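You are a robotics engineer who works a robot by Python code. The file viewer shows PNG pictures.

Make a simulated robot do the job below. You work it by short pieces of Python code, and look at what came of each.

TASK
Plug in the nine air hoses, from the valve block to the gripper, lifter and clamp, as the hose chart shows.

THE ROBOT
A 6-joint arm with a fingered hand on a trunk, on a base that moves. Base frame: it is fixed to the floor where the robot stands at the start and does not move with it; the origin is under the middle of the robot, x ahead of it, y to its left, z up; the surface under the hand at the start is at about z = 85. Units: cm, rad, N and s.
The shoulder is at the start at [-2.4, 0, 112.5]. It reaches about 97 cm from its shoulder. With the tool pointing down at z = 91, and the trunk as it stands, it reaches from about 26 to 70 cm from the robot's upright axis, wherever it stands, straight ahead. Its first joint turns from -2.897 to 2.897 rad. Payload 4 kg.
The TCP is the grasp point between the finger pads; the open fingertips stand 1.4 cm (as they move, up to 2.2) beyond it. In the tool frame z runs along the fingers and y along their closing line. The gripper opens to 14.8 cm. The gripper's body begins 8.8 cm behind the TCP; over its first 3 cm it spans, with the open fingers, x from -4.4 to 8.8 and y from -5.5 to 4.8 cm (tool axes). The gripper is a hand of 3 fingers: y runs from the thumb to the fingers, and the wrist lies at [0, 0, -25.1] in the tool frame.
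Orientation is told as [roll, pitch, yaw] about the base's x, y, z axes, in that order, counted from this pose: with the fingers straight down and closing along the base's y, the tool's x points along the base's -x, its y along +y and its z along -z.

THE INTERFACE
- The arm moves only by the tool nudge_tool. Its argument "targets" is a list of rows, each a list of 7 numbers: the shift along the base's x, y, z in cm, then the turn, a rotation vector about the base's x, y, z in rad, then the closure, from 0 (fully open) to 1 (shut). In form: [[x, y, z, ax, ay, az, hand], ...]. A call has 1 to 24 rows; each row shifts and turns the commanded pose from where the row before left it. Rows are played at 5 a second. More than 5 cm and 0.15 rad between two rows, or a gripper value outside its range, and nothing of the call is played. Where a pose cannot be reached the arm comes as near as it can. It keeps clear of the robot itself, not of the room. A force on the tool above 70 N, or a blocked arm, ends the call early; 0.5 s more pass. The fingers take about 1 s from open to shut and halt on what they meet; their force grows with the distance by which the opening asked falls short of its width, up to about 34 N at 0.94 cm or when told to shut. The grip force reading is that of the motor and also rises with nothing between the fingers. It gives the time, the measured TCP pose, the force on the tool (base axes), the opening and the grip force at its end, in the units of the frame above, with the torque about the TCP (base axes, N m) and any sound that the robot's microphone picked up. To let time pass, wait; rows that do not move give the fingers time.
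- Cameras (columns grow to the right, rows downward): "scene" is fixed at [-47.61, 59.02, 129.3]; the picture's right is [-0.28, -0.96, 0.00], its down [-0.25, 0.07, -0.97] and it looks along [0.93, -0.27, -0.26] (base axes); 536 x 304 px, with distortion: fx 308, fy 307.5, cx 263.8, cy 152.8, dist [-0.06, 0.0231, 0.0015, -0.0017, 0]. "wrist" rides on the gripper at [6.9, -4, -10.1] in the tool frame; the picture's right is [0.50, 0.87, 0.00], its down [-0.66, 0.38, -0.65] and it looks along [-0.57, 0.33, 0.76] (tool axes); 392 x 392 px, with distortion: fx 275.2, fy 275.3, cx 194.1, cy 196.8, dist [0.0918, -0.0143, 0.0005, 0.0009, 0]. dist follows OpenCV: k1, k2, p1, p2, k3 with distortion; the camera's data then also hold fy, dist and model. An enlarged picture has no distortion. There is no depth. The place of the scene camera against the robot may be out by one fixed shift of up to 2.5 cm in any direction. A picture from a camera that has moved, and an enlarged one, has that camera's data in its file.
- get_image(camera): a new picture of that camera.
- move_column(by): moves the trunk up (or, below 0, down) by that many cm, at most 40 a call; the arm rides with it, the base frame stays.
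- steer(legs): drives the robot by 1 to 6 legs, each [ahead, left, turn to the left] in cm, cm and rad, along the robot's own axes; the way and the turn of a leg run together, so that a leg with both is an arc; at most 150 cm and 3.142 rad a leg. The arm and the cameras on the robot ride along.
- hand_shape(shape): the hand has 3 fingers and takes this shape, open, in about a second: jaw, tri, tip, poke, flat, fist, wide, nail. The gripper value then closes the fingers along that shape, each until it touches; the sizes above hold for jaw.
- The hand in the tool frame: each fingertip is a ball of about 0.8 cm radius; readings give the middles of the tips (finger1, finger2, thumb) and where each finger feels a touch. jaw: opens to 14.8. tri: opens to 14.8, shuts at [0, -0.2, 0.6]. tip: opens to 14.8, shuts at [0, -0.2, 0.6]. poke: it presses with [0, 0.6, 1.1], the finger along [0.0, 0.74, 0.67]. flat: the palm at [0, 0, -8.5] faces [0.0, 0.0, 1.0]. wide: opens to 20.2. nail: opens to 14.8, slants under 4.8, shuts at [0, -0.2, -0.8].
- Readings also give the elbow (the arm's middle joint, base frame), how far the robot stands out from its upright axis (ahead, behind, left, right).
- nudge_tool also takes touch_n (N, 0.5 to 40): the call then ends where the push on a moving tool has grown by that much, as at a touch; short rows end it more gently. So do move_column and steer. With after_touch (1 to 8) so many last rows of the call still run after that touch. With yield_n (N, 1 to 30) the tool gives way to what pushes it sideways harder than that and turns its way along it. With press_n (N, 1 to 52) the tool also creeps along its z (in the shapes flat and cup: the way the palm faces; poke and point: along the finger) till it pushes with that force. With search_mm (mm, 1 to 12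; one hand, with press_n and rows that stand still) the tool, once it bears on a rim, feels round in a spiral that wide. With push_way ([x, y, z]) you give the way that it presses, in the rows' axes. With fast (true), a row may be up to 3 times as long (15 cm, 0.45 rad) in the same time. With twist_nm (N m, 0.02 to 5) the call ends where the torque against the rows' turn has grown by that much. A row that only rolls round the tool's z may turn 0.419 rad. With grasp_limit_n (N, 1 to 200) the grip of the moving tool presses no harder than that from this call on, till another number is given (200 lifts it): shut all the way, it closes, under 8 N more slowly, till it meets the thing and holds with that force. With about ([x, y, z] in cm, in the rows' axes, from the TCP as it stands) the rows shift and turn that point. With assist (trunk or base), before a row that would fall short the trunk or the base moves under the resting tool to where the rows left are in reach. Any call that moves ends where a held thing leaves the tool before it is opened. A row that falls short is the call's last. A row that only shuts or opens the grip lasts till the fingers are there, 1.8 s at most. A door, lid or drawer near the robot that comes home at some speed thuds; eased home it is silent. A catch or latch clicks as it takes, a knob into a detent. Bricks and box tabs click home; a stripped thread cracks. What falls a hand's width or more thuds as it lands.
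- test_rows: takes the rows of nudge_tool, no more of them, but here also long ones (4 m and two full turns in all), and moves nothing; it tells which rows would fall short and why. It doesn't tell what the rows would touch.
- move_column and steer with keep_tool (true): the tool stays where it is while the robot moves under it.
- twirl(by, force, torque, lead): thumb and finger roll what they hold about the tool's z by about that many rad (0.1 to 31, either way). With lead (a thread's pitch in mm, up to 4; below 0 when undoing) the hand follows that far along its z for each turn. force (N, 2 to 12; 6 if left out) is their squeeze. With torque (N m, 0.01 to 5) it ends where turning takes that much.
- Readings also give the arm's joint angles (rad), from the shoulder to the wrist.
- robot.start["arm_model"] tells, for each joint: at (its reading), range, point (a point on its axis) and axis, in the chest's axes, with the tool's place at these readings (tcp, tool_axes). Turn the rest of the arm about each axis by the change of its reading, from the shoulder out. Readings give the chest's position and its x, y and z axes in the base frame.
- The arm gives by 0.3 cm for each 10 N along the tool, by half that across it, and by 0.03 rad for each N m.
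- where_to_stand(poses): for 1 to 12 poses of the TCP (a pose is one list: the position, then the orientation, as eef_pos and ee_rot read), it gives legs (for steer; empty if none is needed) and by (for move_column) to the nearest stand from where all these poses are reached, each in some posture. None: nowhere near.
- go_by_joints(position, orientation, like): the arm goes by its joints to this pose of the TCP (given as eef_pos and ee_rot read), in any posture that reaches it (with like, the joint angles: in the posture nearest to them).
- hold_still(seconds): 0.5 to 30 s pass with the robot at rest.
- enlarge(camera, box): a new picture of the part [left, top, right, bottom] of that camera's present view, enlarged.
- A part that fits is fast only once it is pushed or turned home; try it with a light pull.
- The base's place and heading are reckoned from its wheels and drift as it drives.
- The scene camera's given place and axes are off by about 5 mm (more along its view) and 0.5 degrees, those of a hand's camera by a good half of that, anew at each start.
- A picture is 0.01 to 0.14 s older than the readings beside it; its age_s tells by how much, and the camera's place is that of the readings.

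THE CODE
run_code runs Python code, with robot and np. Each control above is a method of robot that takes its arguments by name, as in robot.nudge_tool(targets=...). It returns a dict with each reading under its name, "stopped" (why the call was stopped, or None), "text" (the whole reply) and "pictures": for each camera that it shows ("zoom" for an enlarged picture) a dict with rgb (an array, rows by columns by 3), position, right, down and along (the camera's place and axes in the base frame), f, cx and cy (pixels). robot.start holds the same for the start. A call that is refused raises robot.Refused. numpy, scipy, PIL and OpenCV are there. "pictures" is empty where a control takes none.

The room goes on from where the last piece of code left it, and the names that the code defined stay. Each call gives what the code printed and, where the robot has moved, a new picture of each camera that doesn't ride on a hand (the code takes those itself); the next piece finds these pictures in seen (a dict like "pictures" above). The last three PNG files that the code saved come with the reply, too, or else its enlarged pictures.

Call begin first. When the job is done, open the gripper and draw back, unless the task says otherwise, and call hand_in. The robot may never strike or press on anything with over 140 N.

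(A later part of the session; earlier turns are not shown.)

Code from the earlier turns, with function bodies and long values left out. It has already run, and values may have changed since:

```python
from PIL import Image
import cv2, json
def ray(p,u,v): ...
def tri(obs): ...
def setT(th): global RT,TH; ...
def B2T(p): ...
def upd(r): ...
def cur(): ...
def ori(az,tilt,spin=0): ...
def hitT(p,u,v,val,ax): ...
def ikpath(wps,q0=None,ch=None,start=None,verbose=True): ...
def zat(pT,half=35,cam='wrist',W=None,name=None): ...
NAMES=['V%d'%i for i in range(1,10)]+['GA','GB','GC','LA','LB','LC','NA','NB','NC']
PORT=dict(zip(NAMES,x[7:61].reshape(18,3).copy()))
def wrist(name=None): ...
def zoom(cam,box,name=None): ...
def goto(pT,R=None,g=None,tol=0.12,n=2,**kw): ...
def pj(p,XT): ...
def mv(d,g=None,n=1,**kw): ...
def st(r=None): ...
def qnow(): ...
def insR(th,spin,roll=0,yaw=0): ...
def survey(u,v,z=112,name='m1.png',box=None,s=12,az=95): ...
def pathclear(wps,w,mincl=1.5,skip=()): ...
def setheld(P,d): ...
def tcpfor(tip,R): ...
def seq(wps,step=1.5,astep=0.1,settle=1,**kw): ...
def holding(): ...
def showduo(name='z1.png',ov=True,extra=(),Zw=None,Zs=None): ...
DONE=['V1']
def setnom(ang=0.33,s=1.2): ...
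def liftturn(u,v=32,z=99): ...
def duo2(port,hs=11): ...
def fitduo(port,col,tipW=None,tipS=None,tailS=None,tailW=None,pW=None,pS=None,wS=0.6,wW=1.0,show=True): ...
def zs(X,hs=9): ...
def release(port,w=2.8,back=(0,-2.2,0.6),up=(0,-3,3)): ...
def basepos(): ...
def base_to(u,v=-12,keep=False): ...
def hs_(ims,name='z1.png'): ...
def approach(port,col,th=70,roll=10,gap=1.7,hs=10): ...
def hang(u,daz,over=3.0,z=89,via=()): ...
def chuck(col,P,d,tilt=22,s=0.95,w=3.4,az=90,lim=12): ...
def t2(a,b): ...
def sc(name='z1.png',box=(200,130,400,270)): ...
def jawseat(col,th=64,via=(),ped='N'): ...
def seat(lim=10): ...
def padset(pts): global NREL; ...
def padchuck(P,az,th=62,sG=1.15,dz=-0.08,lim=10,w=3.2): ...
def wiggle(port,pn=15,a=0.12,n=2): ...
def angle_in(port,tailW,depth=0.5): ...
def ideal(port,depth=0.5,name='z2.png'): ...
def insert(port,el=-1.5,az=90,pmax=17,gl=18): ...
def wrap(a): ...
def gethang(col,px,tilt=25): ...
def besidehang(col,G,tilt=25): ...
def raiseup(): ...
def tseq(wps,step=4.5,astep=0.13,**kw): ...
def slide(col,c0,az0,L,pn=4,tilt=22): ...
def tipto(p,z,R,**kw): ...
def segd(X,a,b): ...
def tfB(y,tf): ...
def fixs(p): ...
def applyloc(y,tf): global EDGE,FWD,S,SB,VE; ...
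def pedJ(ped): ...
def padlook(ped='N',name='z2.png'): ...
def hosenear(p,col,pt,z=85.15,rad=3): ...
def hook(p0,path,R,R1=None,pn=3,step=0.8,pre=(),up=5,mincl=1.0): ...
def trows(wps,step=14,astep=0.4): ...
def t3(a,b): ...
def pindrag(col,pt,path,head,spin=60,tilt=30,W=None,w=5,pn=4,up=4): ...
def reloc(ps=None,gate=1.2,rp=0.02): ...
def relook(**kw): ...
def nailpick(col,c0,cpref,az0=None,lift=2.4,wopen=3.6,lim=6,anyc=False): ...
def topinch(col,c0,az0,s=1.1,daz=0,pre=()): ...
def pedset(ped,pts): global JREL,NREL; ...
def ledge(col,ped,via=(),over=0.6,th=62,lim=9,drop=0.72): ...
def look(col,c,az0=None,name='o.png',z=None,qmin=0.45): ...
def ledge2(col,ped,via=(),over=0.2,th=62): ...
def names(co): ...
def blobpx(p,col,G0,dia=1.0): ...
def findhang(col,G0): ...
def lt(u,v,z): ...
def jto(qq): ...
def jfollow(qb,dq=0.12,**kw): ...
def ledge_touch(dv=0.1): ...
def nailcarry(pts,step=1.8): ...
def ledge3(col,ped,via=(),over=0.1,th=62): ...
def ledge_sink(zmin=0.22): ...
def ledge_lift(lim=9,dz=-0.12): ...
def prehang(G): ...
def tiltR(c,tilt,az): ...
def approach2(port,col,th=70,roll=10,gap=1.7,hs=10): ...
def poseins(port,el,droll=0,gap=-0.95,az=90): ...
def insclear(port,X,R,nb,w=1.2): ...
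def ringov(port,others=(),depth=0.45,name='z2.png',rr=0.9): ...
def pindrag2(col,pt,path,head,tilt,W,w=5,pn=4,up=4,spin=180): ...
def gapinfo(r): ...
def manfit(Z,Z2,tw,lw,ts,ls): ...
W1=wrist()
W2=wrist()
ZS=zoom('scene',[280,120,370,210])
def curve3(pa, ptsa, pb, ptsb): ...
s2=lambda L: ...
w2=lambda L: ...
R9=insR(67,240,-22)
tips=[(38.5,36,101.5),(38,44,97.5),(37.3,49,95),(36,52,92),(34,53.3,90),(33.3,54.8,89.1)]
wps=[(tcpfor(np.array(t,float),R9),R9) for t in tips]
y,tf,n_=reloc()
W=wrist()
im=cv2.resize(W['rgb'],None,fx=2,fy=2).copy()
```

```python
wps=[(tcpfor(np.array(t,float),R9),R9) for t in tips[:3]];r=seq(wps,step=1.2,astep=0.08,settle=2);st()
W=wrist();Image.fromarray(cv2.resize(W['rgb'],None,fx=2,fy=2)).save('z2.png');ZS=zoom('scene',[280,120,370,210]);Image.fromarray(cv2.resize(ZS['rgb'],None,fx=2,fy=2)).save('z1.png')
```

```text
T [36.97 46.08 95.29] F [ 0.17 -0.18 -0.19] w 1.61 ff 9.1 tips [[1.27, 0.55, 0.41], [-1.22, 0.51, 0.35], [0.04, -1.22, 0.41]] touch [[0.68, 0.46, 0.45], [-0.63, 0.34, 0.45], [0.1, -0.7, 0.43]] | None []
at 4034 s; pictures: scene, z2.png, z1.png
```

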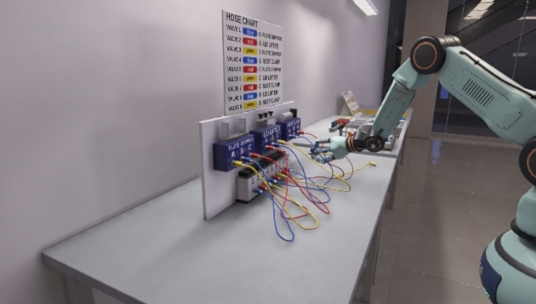

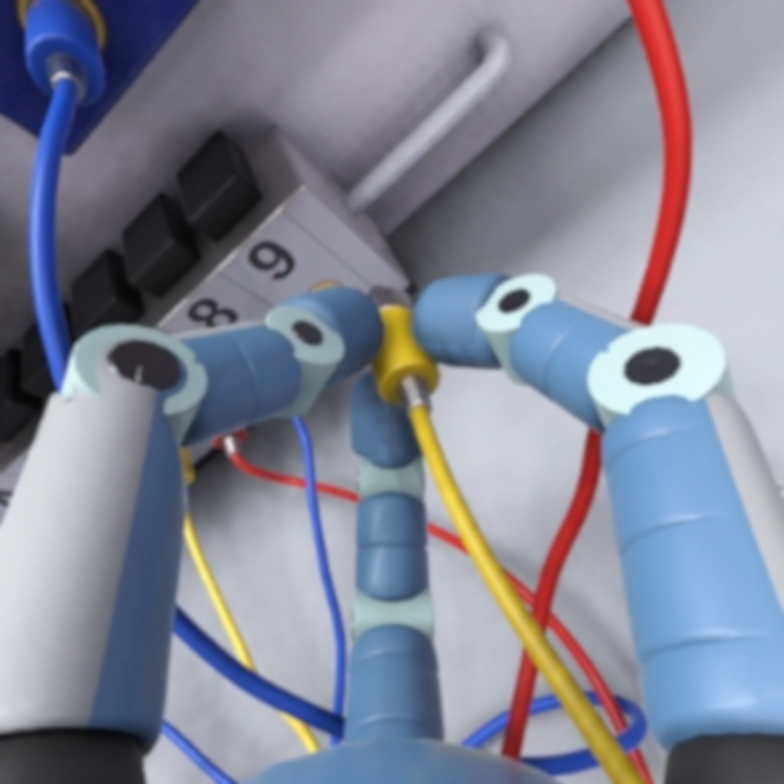

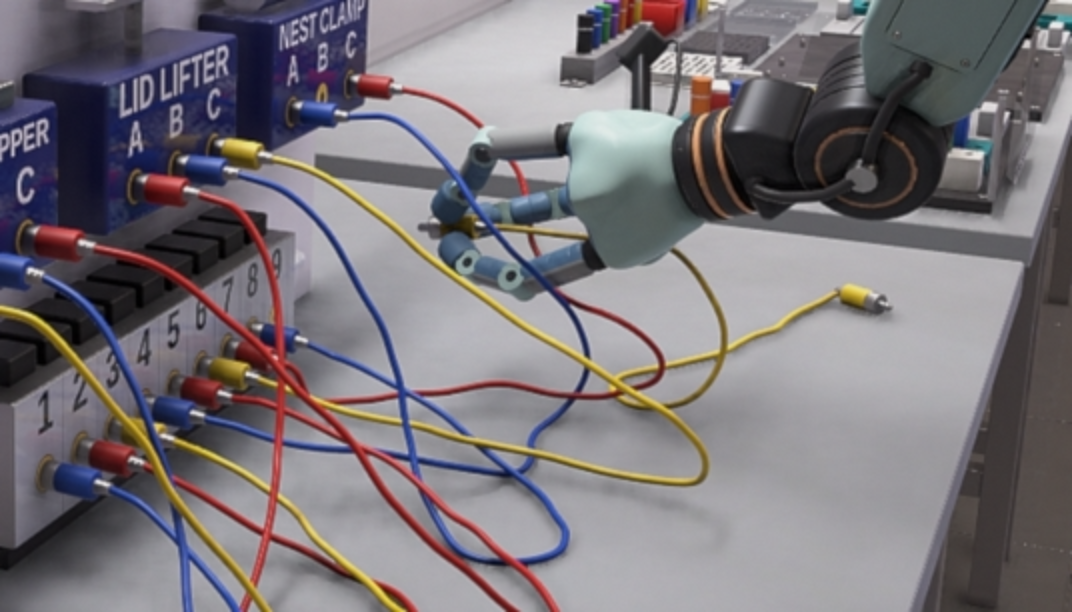

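```python
wps=[(tcpfor(np.array(t,float),R9),R9) for t in tips[3:5]];r=seq(wps,step=0.8,astep=0.08,settle=1);st()
approach2('V9','yellow',th=68,roll=-22,gap=1.8)
ZS=zoom('scene',[280,120,370,210]);Image.fromarray(cv2.resize(ZS['rgb'],None,fx=2,fy=2)).save('z1.png')
```

```text
T [34.07 50.23 90.5 ] F [ 0.53 -0.35  1.1 ] w 1.61 ff 9.0 tips [[1.27, 0.55, 0.41], [-1.11, 0.61, 0.35], [0.04, -1.22, 0.41]] touch [[0.67, 0.46, 0.33], [-0.58, 0.3, 0.36], [-0.02, -0.64, 0.51]] | None []
(2.9, 'valve', 'tip')
T [33.3  51.56 89.51] F [1.16 0.68 2.05] w 1.61 ff 9.3 tips [[1.27, 0.55, 0.41], [-1.11, 0.61, 0.35], [0.04, -1.22, 0.41]] touch [[0.87, 0.48, 0.38], [-0.56, 0.38, 0.43], [-0.01, -0.76, 0.44]] | None []
at 4037 s; pictures: scene, z2.png, z1.png
```

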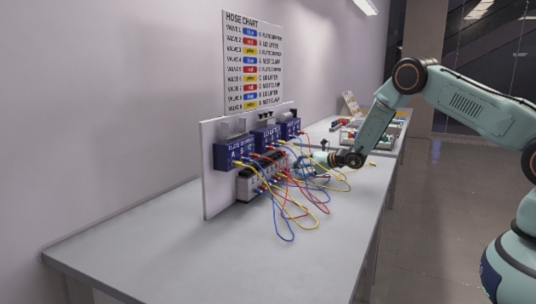

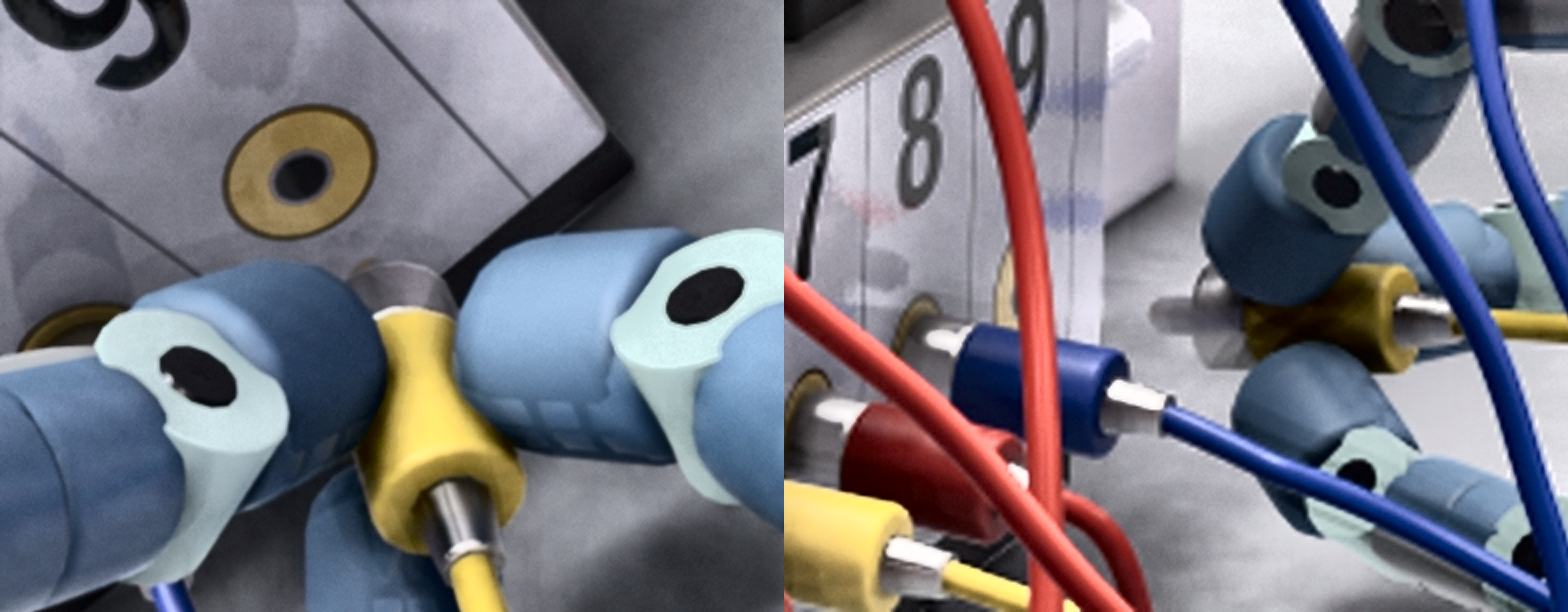

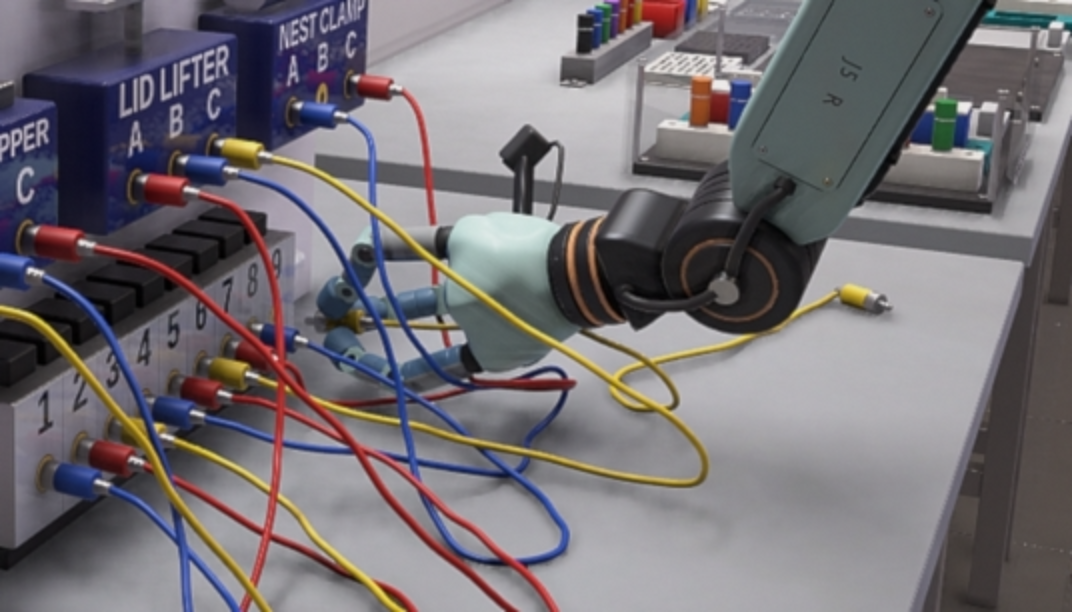

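```python
fitduo('V9','yellow',tipS=(1150,316),tailS=(1458,322),tailW=(469,557),pW=(301,176),pS=(1017,300),wS=0.1,wW=0.7)
for dr in(-8,-4,0,4):
    X,R=poseins('V9',-1.5,dr);print(dr,insclear('V9',X,R,['V8']))
```

```text
tip-port [ 0.19 -1.9  -0.  ] az 88.7 el -8.3 res [ 0.48  1.96  0.33 -0.14 -1.36 -0.95] offW [0.19 0.08 0.03] s [0.91 0.92 1.37] dist [1.51 1.35 0.96] tool d [-0.03 -0.24  0.97]
-8 table 0.04 pip | V8 1.30 dip
-4 table 0.25 pip | V8 1.11 dip
0 table 0.48 pip | V8 0.92 dip
4 table 0.72 pip | V8 0.73 dip
at 4037 s; pictures: z2.png
```

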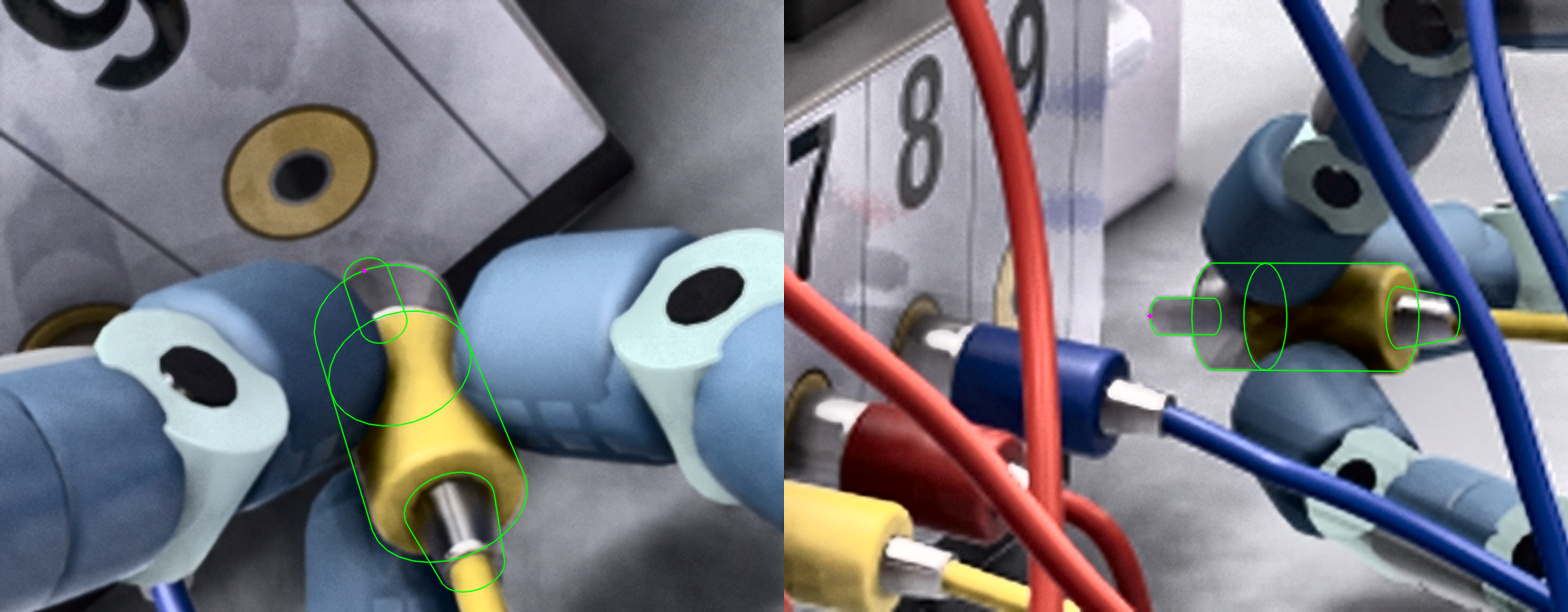

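```python
X,R=poseins('V9',-2,7,gap=1.5);print(insclear('V9',*poseins('V9',-2,7),['V8']),ikpath([(X,R)],verbose=False))
r=goto(X,R,tol=0.1,n=3,step=0.6,astep=0.03);st()
duo2('V9',10)
ringov('V9',('V8','V7'),depth=-1.5,name='z1.png');showduo('z2.png',ov=False)
```

```text
table 0.97 pip | V8 0.56 dip (array([0.56, 0.97, 0.  , 1.57, 2.6 , 0.92, 0.05]), np.float64(0.2504631218861193), np.float64(7.850235297272978e-06), np.float64(0.8520488648358848))
T [33.03 52.07 89.04] F [0.94 0.74 2.2 ] w 1.6 ff 8.7 tips [[1.27, 0.55, 0.41], [-1.11, 0.61, 0.35], [0.04, -1.22, 0.41]] touch [[0.78, 0.48, 0.43], [-0.59, 0.38, 0.46], [-0.01, -0.75, 0.55]] | None []
at 4041 s; pictures: scene, z1.png, z2.png
```

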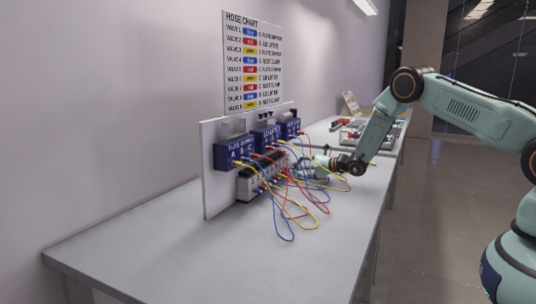

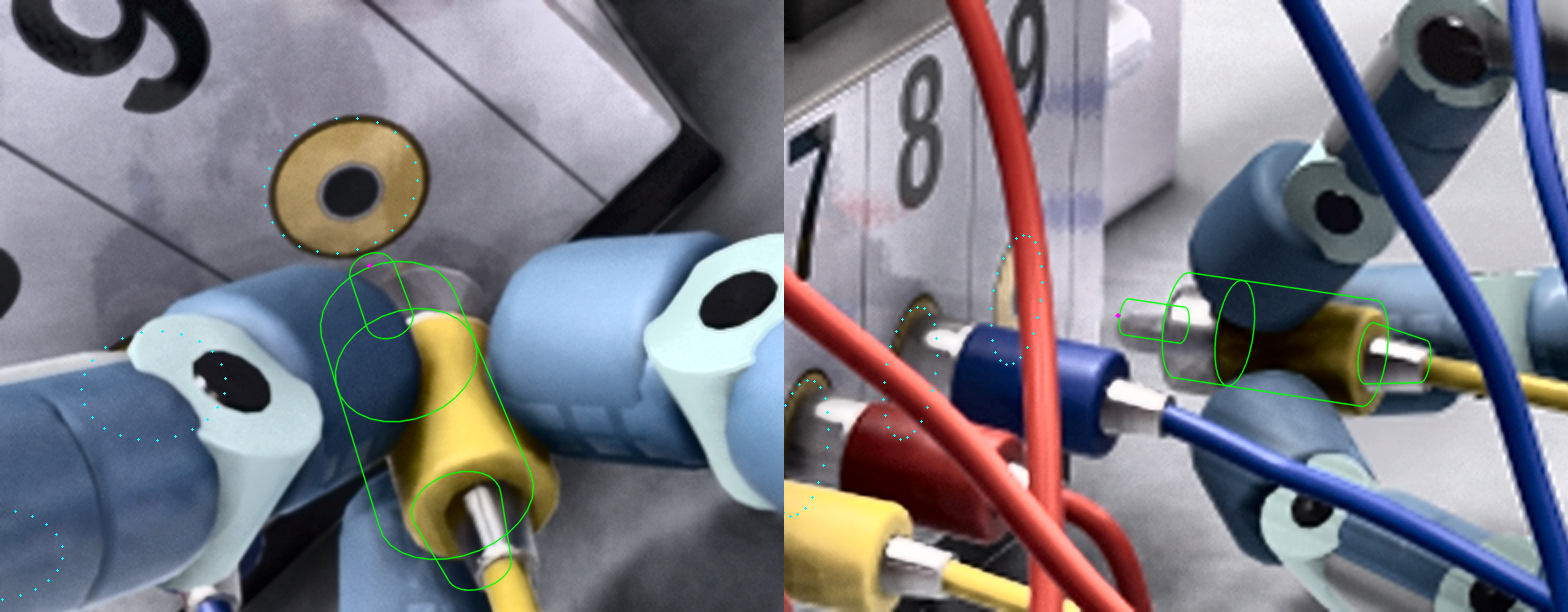

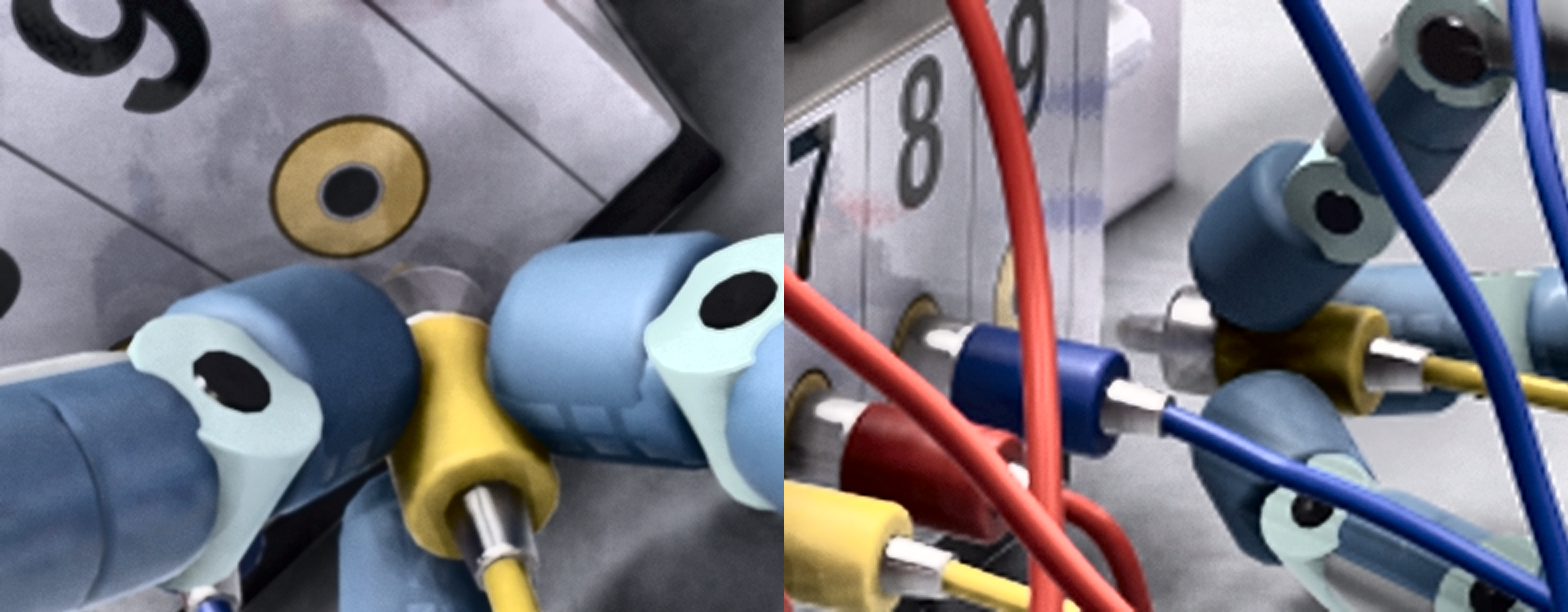

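```python
fitduo('V9','yellow',tipS=(1116,328),tailS=(1425,368),tailW=(503,566),pW=(351,190),pS=(1020,290),wS=0.1,wW=0.7)
X,R=poseins('V9',-1.5,0);print(insclear('V9',X,R,['V8']))
```

```text
tip-port [ 0.02 -1.43 -0.34] az 89.6 el -1.5 res [ 0.31  1.18  0.49 -0.13 -0.91 -0.41] offW [0.13 0.11 0.11] s [1.01 0.99 1.47] dist [1.26 1.28 1.31] tool d [-0.02 -0.24  0.97]
table 1.16 pip | V8 0.32 dip
at 4041 s; pictures: z2.png
```

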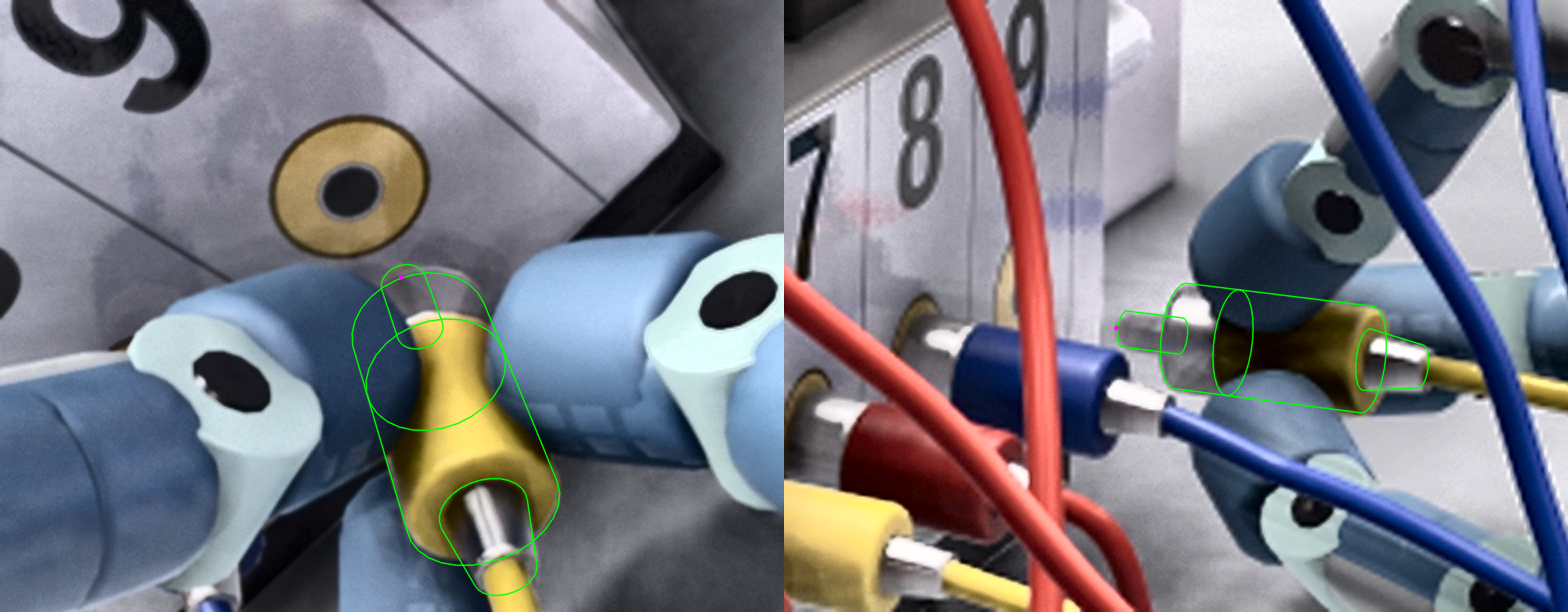

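```python
X,R=poseins('V9',-1.5,-4,gap=1.3);r=goto(X,R,tol=0.1,n=2,step=0.6,astep=0.03);st()
ok=insert('V9',el=-1.5);print(ok)
```

```text
T [32.99 52.22 89.4 ] F [0.02 0.14 1.8 ] w 1.6 ff 9.1 tips [[1.27, 0.55, 0.41], [-1.11, 0.61, 0.35], [0.04, -1.22, 0.41]] touch [[0.77, 0.43, 0.39], [-0.61, 0.43, 0.4], [0.0, -0.67, 0.53]] | None []
tip-port [ 0.13 -0.43  0.16] [ 0.    1.   -0.02]
contact [0.   0.31 0.01] F [-0.91 -5.46  0.23] []
10 [0.11 0.59 0.  ] F [-0.81 -8.26  0.84] w 1.65 [] None
14 [ 0.06  1.06 -0.01] F [ -1.68 -10.58   1.44] w 1.67 ['heard: snap'] None
True
at 4054 s; pictures: scene, z1.png
```

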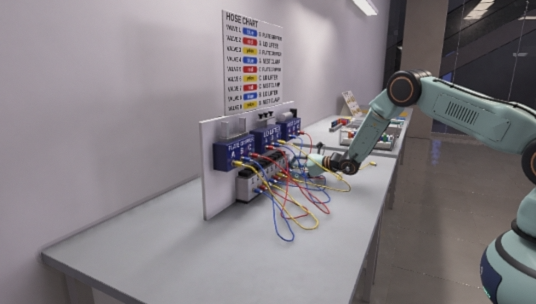

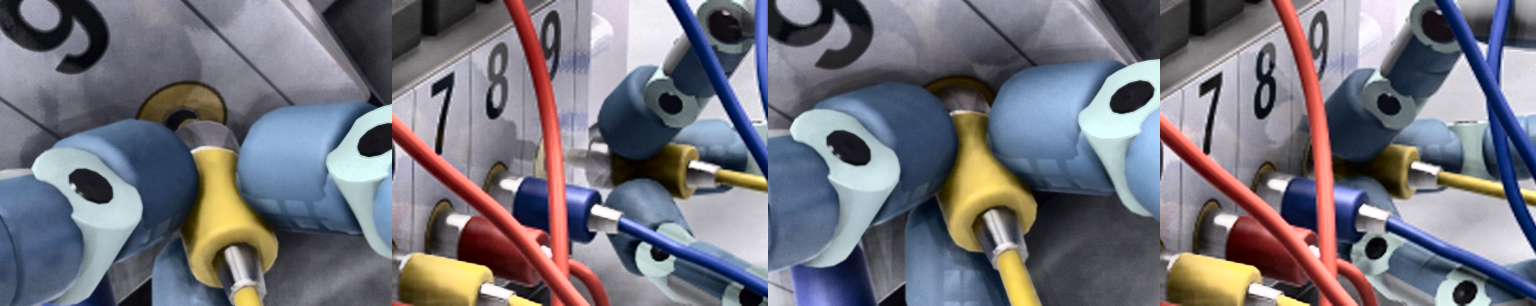

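```python
release('V9',w=2.5,back=(0.2,-3.2,0.5),up=(2,-3,3));st()
r=mv([1.8,-4,3.5],n=4,touch_n=5);r=mv([1,-6,4],n=5,touch_n=5);r=mv([0.5,-6,5],n=4,touch_n=5);st()
ZS=zoom('scene',[280,120,390,210]);Image.fromarray(cv2.resize(ZS['rgb'],None,fx=2,fy=2)).save('z1.png');print(DONE)
```

```text
pull [-1.22  6.    0.61] [ 0.13  0.9  -0.08]
T [33.1  54.   89.42] F [-0.2   0.09  1.5 ] w 2.48 ff 0.0 tips [[1.81, 1.03, 0.64], [-1.81, 0.97, 0.63], [-0.02, -2.01, 0.56]] touch None | None []
T [35.43 47.83 92.88] F [ 0.52  0.15 -0.2 ] w 2.5 ff 0.2 tips [[1.81, 1.03, 0.64], [-1.73, 0.98, 0.53], [-0.02, -2.01, 0.56]] touch None | None []
T [ 38.7   31.89 105.37] F [ 0.35 -1.25 -0.6 ] w 2.5 ff 0.0 tips [[1.81, 1.03, 0.64], [-1.77, 1.05, 0.56], [-0.02, -2.01, 0.56]] touch None | None []
['V1', 'GB', 'V2', 'LA', 'V3', 'GA', 'V4', 'NA', 'V5', 'GC', 'V6', 'LC', 'V7', 'NC', 'V8', 'LB', 'V9']
at 4075 s; pictures: scene, z2.png, z1.png
```

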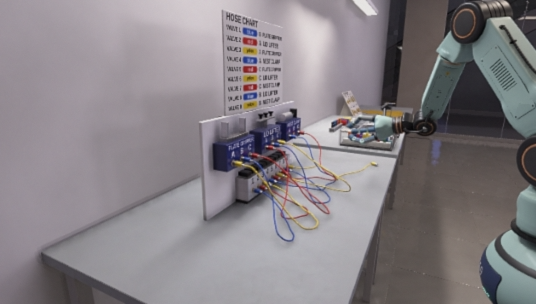

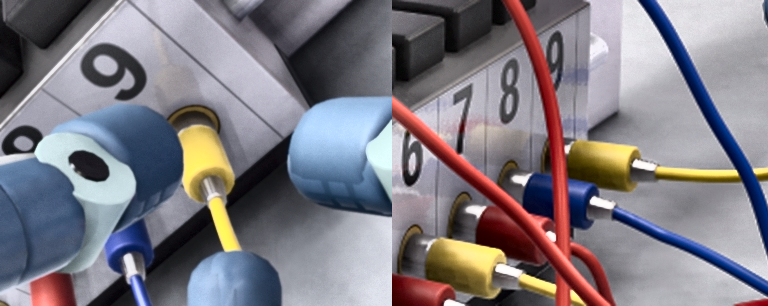

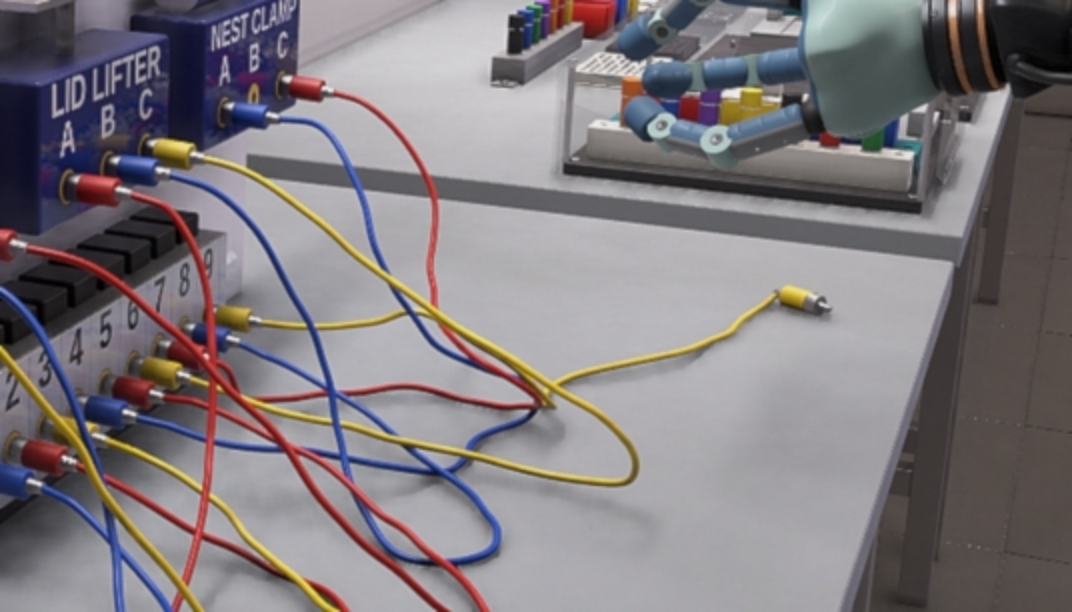

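```python
wps=[(np.array([38,28,113.]),ori(95,38,185))];print(ikpath(wps,verbose=False),pathclear(wps,6));tseq(wps,settle=1)
base_to(34,-19);st()
survey(58,30,112,box=(30,86,14,60))
```

```text
(array([0.96, 0.23, 0.  , 1.72, 0.89, 0.9 , 0.7 ]), np.float64(0.48506161286143135), np.float64(3.3996915964683744e-05), np.float64(0.8582159022483693)) (22.67, 'N', 'tip')
base [ 31.85 -19.04] 0.935 None
T [ 67.27  24.4  113.05] F [ 0.06 -0.08  0.2 ] w 2.5 ff 0.1 tips [[1.81, 1.03, 0.64], [-1.77, 1.05, 0.56], [-0.02, -2.01, 0.56]] touch None | None []
blue []
red []
yellow [(65.23, 26.99)]
at 4082 s; pictures: scene, m1.png
```

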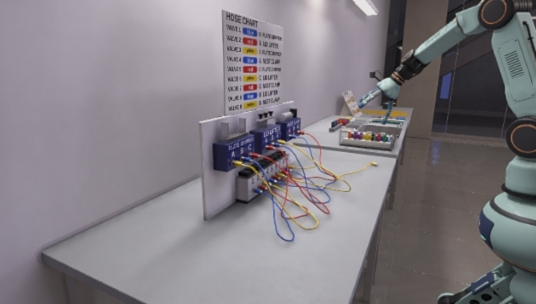

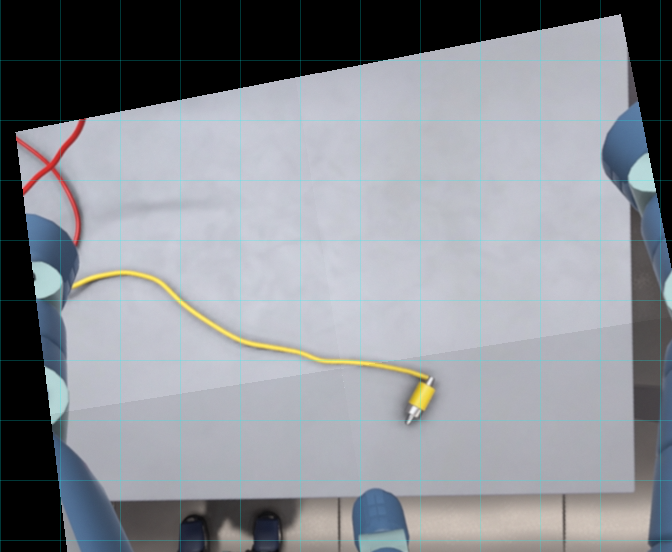

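```python
wps=[(np.array([63,27,104.]),ori(150,10,180)),(np.array([65,27,97.]),ori(215,0,180))];print(ikpath(wps,verbose=False),pathclear(wps,8));seq(wps,step=4,astep=0.13)
P,az,c=nailpick('yellow',(65.2,27),215,az0=245,anyc=True);print(az,c)
```

```text
(array([ 0.65,  0.59,  0.  ,  1.4 ,  0.1 ,  1.03, -0.75]), np.float64(0.782918780723058), np.float64(3.935681790132048e-06), np.float64(0.7754877321522026)) (25.52, 'N', 'tip')
plug yellow [65.94 27.84 85.68] az -117.9 q 0.82
STOPPED stopped in row 8: the force on the tool changed by as much as was asked; the commanded pose now lies on the row's line, as far along as the tool got
touch z [85.78 85.82 85.72] [[1.92, 1.01, 0.01], None, None]
T [65.64 26.52 87.26] F [ 0.55  1.07 -0.2 ] w 1.88 ff 4.9 tips [[1.55, 0.75, -0.8], [-1.46, 0.7, -0.93], [0.0, -1.67, -0.9]] touch [[1.03, 0.46, -0.96], [-0.86, 0.6, -0.96], [0.55, -1.28, -0.9]] | None []
-117.9474743890512 212.0525256109488
at 4098 s; pictures: scene, z1.png
```

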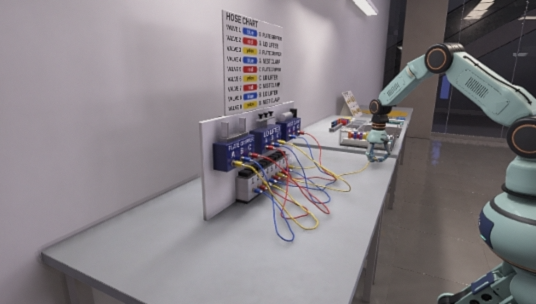

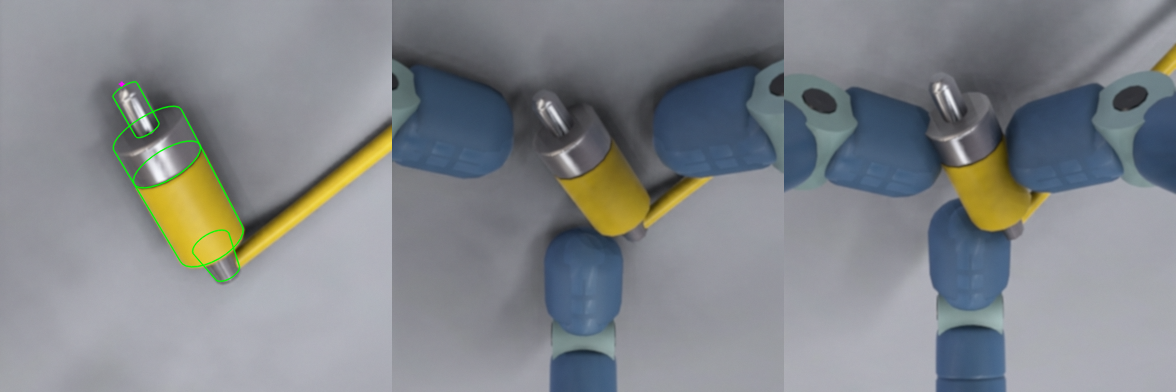

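```python
hang(47,0,over=2.2,via=[(58,25),(50,23)])
r=upd(robot.hold_still(seconds=10));sc('z1.png',[330,150,430,290])
```

```text
at 4118 s; pictures: scene, z2.png, z1.png
```

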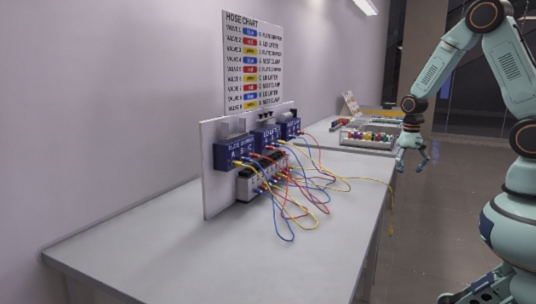

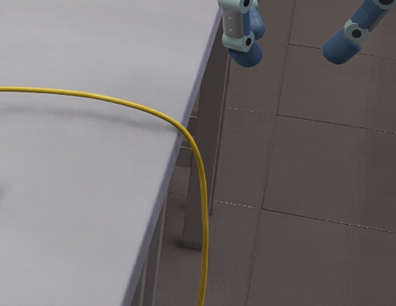

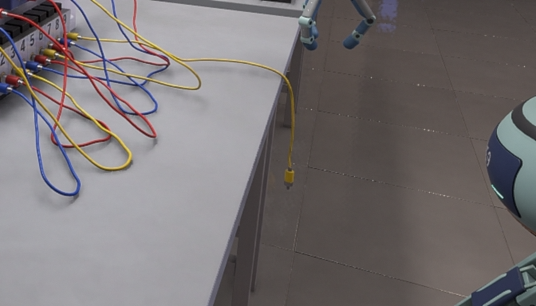

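```python
G0=hitT(fixs(robot.start['pictures']['scene']),392,231,15.5,1);print(G0)
W=wrist();im=cv2.resize(W['rgb'],None,fx=2,fy=2).copy();p=pj(W,G0)[0]*2;cv2.circle(im,(int(p[0]),int(p[1])),5,(0,255,0),1);Image.fromarray(im).save('z1.png')
```

```text
[94.99 15.5  39.31]
at 4118 s; pictures: z1.png
```

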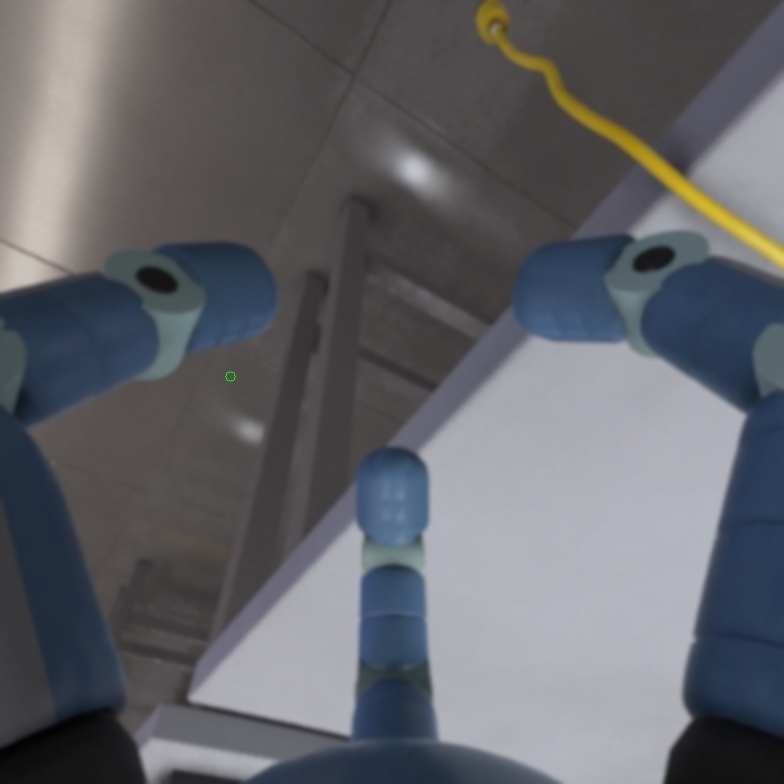

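```python
X,res=tri([(W,246,10),(fixs(robot.start['pictures']['scene']),392,231)]);G=B2T(X);print(G,res)
```

```text
[41.45 14.15 66.33] [array([-3.1, -3.1]), array([-1.1, -0.4])]
at 4118 s; pictures: none, as the robot has not moved
```

```python
prehang(G); P,d=besidehang('yellow',G); print(P,d)
```

```text
base [ 15.64 -19.94] 0.943 None
(array([ 0.95,  0.36,  0.  ,  2.41,  1.59,  0.45, -2.41]), np.float64(0.15239010933556196), np.float64(1.0194963183111781e-05), np.float64(0.383515583886429)) 111.05
T [41.45  7.16 67.33] F [ 0.28 -0.07 -0.26] w 5.95 ff 0.2 tips [[3.34, 1.86, 0.6], [-3.31, 1.86, 0.6], [0.06, -3.81, 0.57]] touch None | None []
fit3 [41.61 14.5  67.02] az 223 el -84 [np.float32(0.95), np.float32(0.94)]
[41.61 14.5  67.02] [-0.08 -0.07 -0.99]
at 4130 s; pictures: scene, z3.png
```

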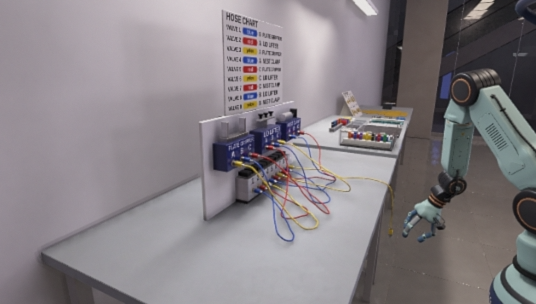

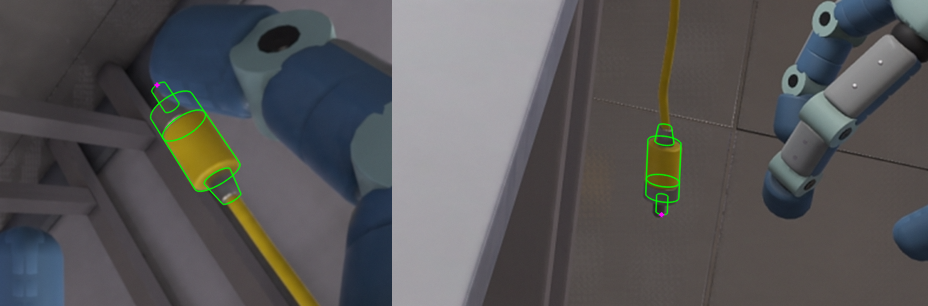

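```python
chuck('yellow',P,d,tilt=25,lim=10)
```

```text
fit3 [41.51 14.5  67.15] az 220 el -84 [np.float32(0.9), np.float32(0.87)]
at [-0.1   0.09 -0.1 ] None
T [41.34 13.97 66.55] F [ 0.62 -0.14  0.2 ] w 1.14 ff 9.6 tips [[1.37, 0.79, 0.64], [-1.1, 0.61, 0.6], [0.0, -1.01, 0.45]] touch [[0.91, 0.76, 0.52], [-0.64, 0.59, 0.46], [0.13, -0.4, 0.69]] | None []
at 4138 s; pictures: scene, z1.png
```

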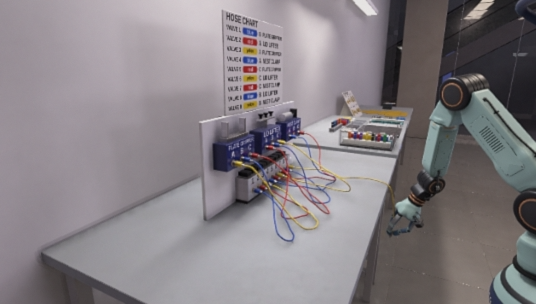

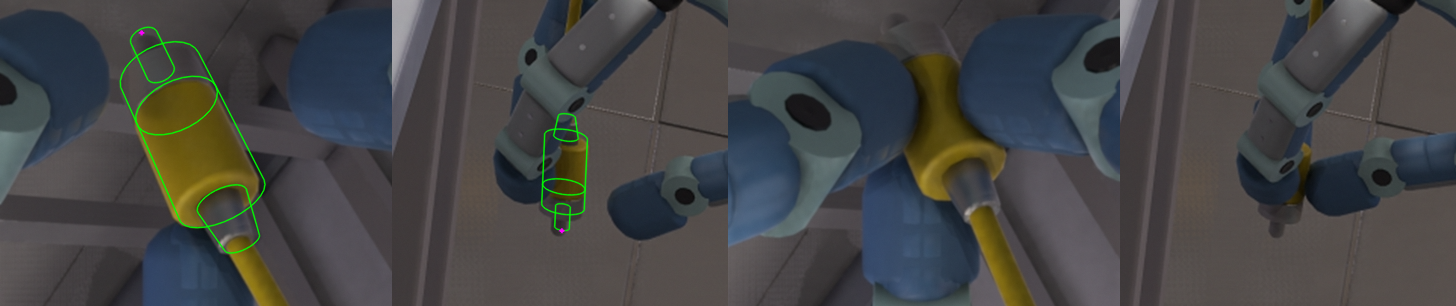

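```python
raiseup(); liftturn(41,30,102); print(basepos(),qnow())
wps=[(np.array([40.5,36,104.]),insR(70,240,3))];print(pathclear(wps,1.5));tseq(wps,settle=1);st()
base_to(19,-11,keep=True);st();print(basepos(),qnow(),holding())
y,tf,n_=reloc()
W=wrist();im=cv2.resize(W['rgb'],None,fx=2,fy=2).copy()
for n in NAMES:
    p=pj(W,PORT[n])[0]*2;cv2.circle(im,(int(p[0]),int(p[1])),3,(0,255,0),1)
Image.fromarray(im).save('z1.png')
Z=zat(B2T(cur()[0]),66);Z2=zs(B2T(cur()[0]),10);hs_([Z['rgb'],Z2['rgb']],'z2.png')
```

```text
T [41.23 12.17 86.19] F [ 0.92 -0.04  0.7 ] w 1.15 ff 9.7 tips [[1.31, 0.81, 0.59], [-1.12, 0.67, 0.58], [0.0, -1.01, 0.45]] touch [[0.81, 0.72, 0.54], [-0.62, 0.56, 0.5], [0.11, -0.5, 0.67]] | None []
T [ 41.11  30.17 102.08] F [ 0.35  0.53 -0.7 ] w 1.16 ff 9.7 tips [[1.31, 0.81, 0.59], [-1.04, 0.53, 0.58], [0.0, -1.01, 0.45]] touch [[0.82, 0.68, 0.47], [-0.6, 0.64, 0.49], [0.16, -0.4, 0.73]] | None []
[ 15.62 -19.93] [0.84 0.46 0.   1.87 1.44 0.99 0.87]
(18.81, 'N', 'tip')
T [ 40.35  35.97 104.15] F [-0.11  0.3  -0.9 ] w 1.09 ff 9.4 tips [[1.31, 0.81, 0.59], [-1.04, 0.53, 0.58], [0.0, -1.01, 0.45]] touch [[0.82, 0.76, 0.52], [-0.64, 0.69, 0.44], [0.07, -0.55, 0.69]] | None []
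base [ 18.47 -11.32] 0.948 None
T [ 40.44  35.73 104.12] F [ 0.28  0.61 -0.2 ] w 1.1 ff 10.2 tips [[1.31, 0.81, 0.59], [-1.04, 0.53, 0.58], [0.0, -1.01, 0.45]] touch [[0.79, 0.65, 0.57], [-0.58, 0.65, 0.48], [0.13, -0.51, 0.68]] | None []
[ 18.47 -11.32] [0.74 0.29 0.   2.37 2.29 1.02 0.43] True
reloc ['NB'] of 1 shift [-0.44 -0.35 -0.01] rot deg 0.02 rms 0.00
at 4154 s; pictures: scene, z1.png, z2.png
```

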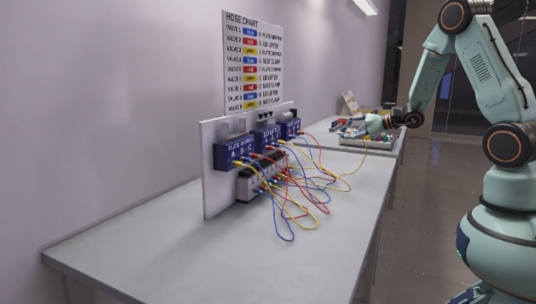

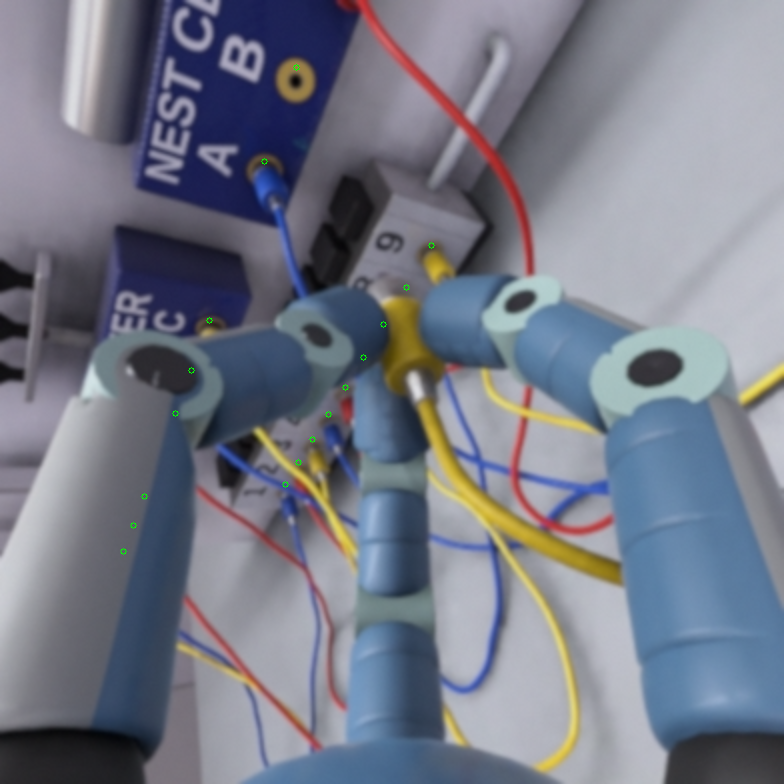

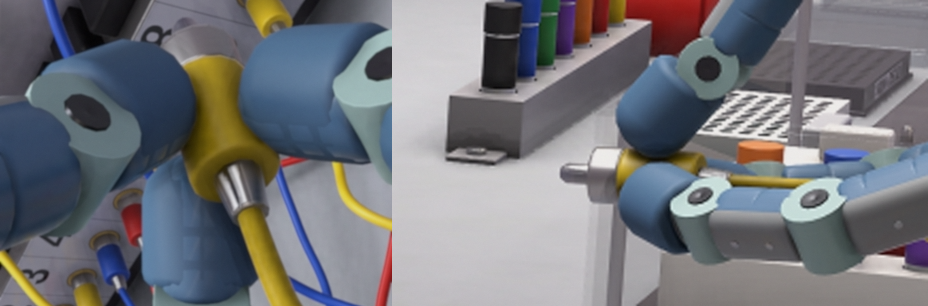

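```python
applyloc(y*[1,1,0,1],tf)
Z=zat(B2T(cur()[0]),66);Z2=zs(B2T(cur()[0]),10)
setnom(0.22,0.7);P,d=manfit(Z,Z2,(180,28+43),(250,208+43),(168,173),(338,180));setheld(P,d)
el_=np.degrees(np.arcsin(d[2]));th=70-el_;print(th)
approach('NB','yellow',th=th,roll=3)
X,R=poseins('NB',0);print(insclear('NB',X,R,['NA','NC']))
```

```text
TH -38.28 V5 [18.49 56.17 89.12] edge 17.02
[-0.03  0.24 -0.06 -0.02  0.4  -0.03 -0.48  0.03 -0.22 -0.24  0.6   0.  ] az 89.2 el -3.0 s [0.71 0.76 1.1 ] tool d [ 0.01 -0.3   0.96]
72.95974686021943
(3.35, 'N', 'tip')
T [ 39.23  51.2  102.21] F [ 0.03  0.09 -0.14] w 1.17 ff 9.8 tips [[1.31, 0.81, 0.59], [-1.04, 0.53, 0.58], [0.0, -1.01, 0.45]] touch [[0.74, 0.74, 0.56], [-0.66, 0.62, 0.55], [0.11, -0.53, 0.65]] | None []
table 14.75 pip | NA 0.79 dip | NC 1.25 dip
at 4156 s; pictures: scene, z2.png
```

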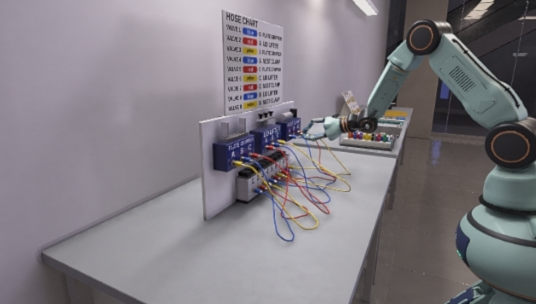

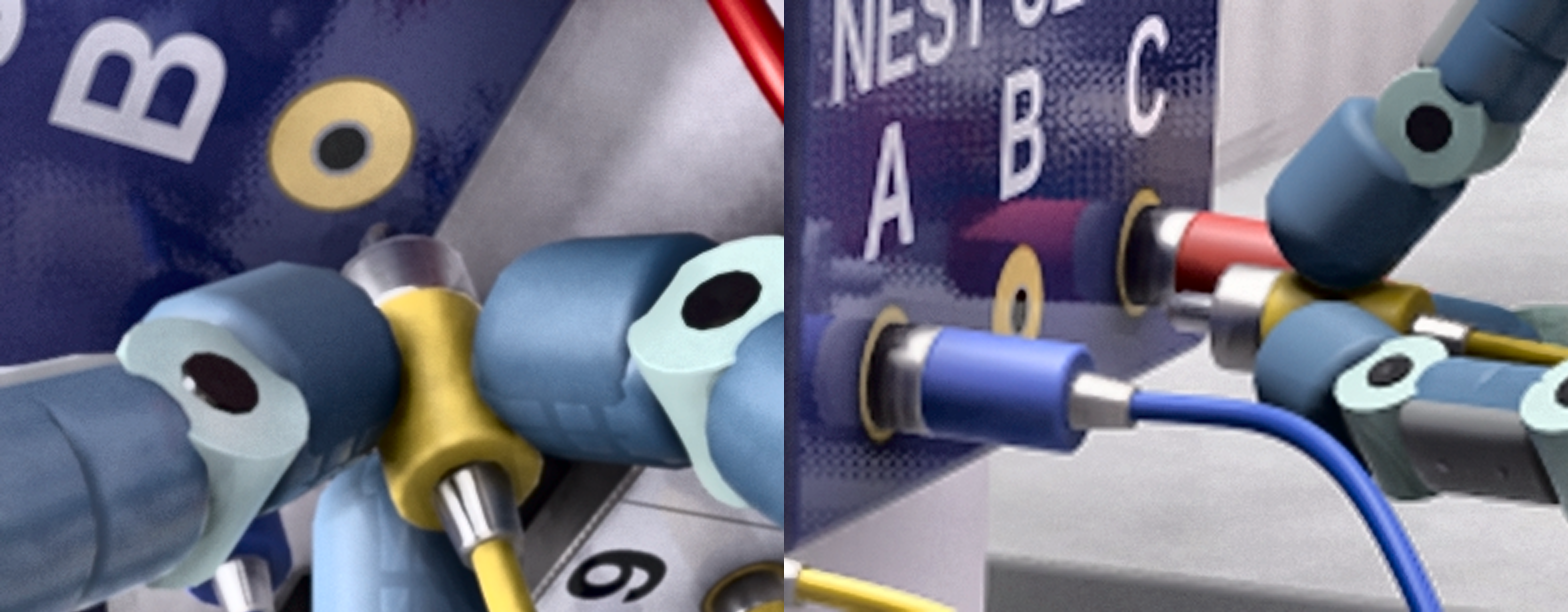

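```python
fitduo('NB','yellow',tipS=(1169,311),tailS=(1470,340),tipW=(378,232),tailW=(491,548),pW=(342,147),pS=(1019,305),wS=0.1,wW=0.6)
```

```text
tip-port [ 0.24 -2.09  0.12] az 86.9 el -0.8 res [ 1.7   1.6   0.49  2.06 -1.05 -1.24 -1.62 -0.94] offW [-0.16 -0.13 -0.08] s [1.05 0.99 1.36] dist [1.02 1.56 1.29] tool d [ 0.06 -0.29  0.96]
at 4156 s; pictures: z2.png
```

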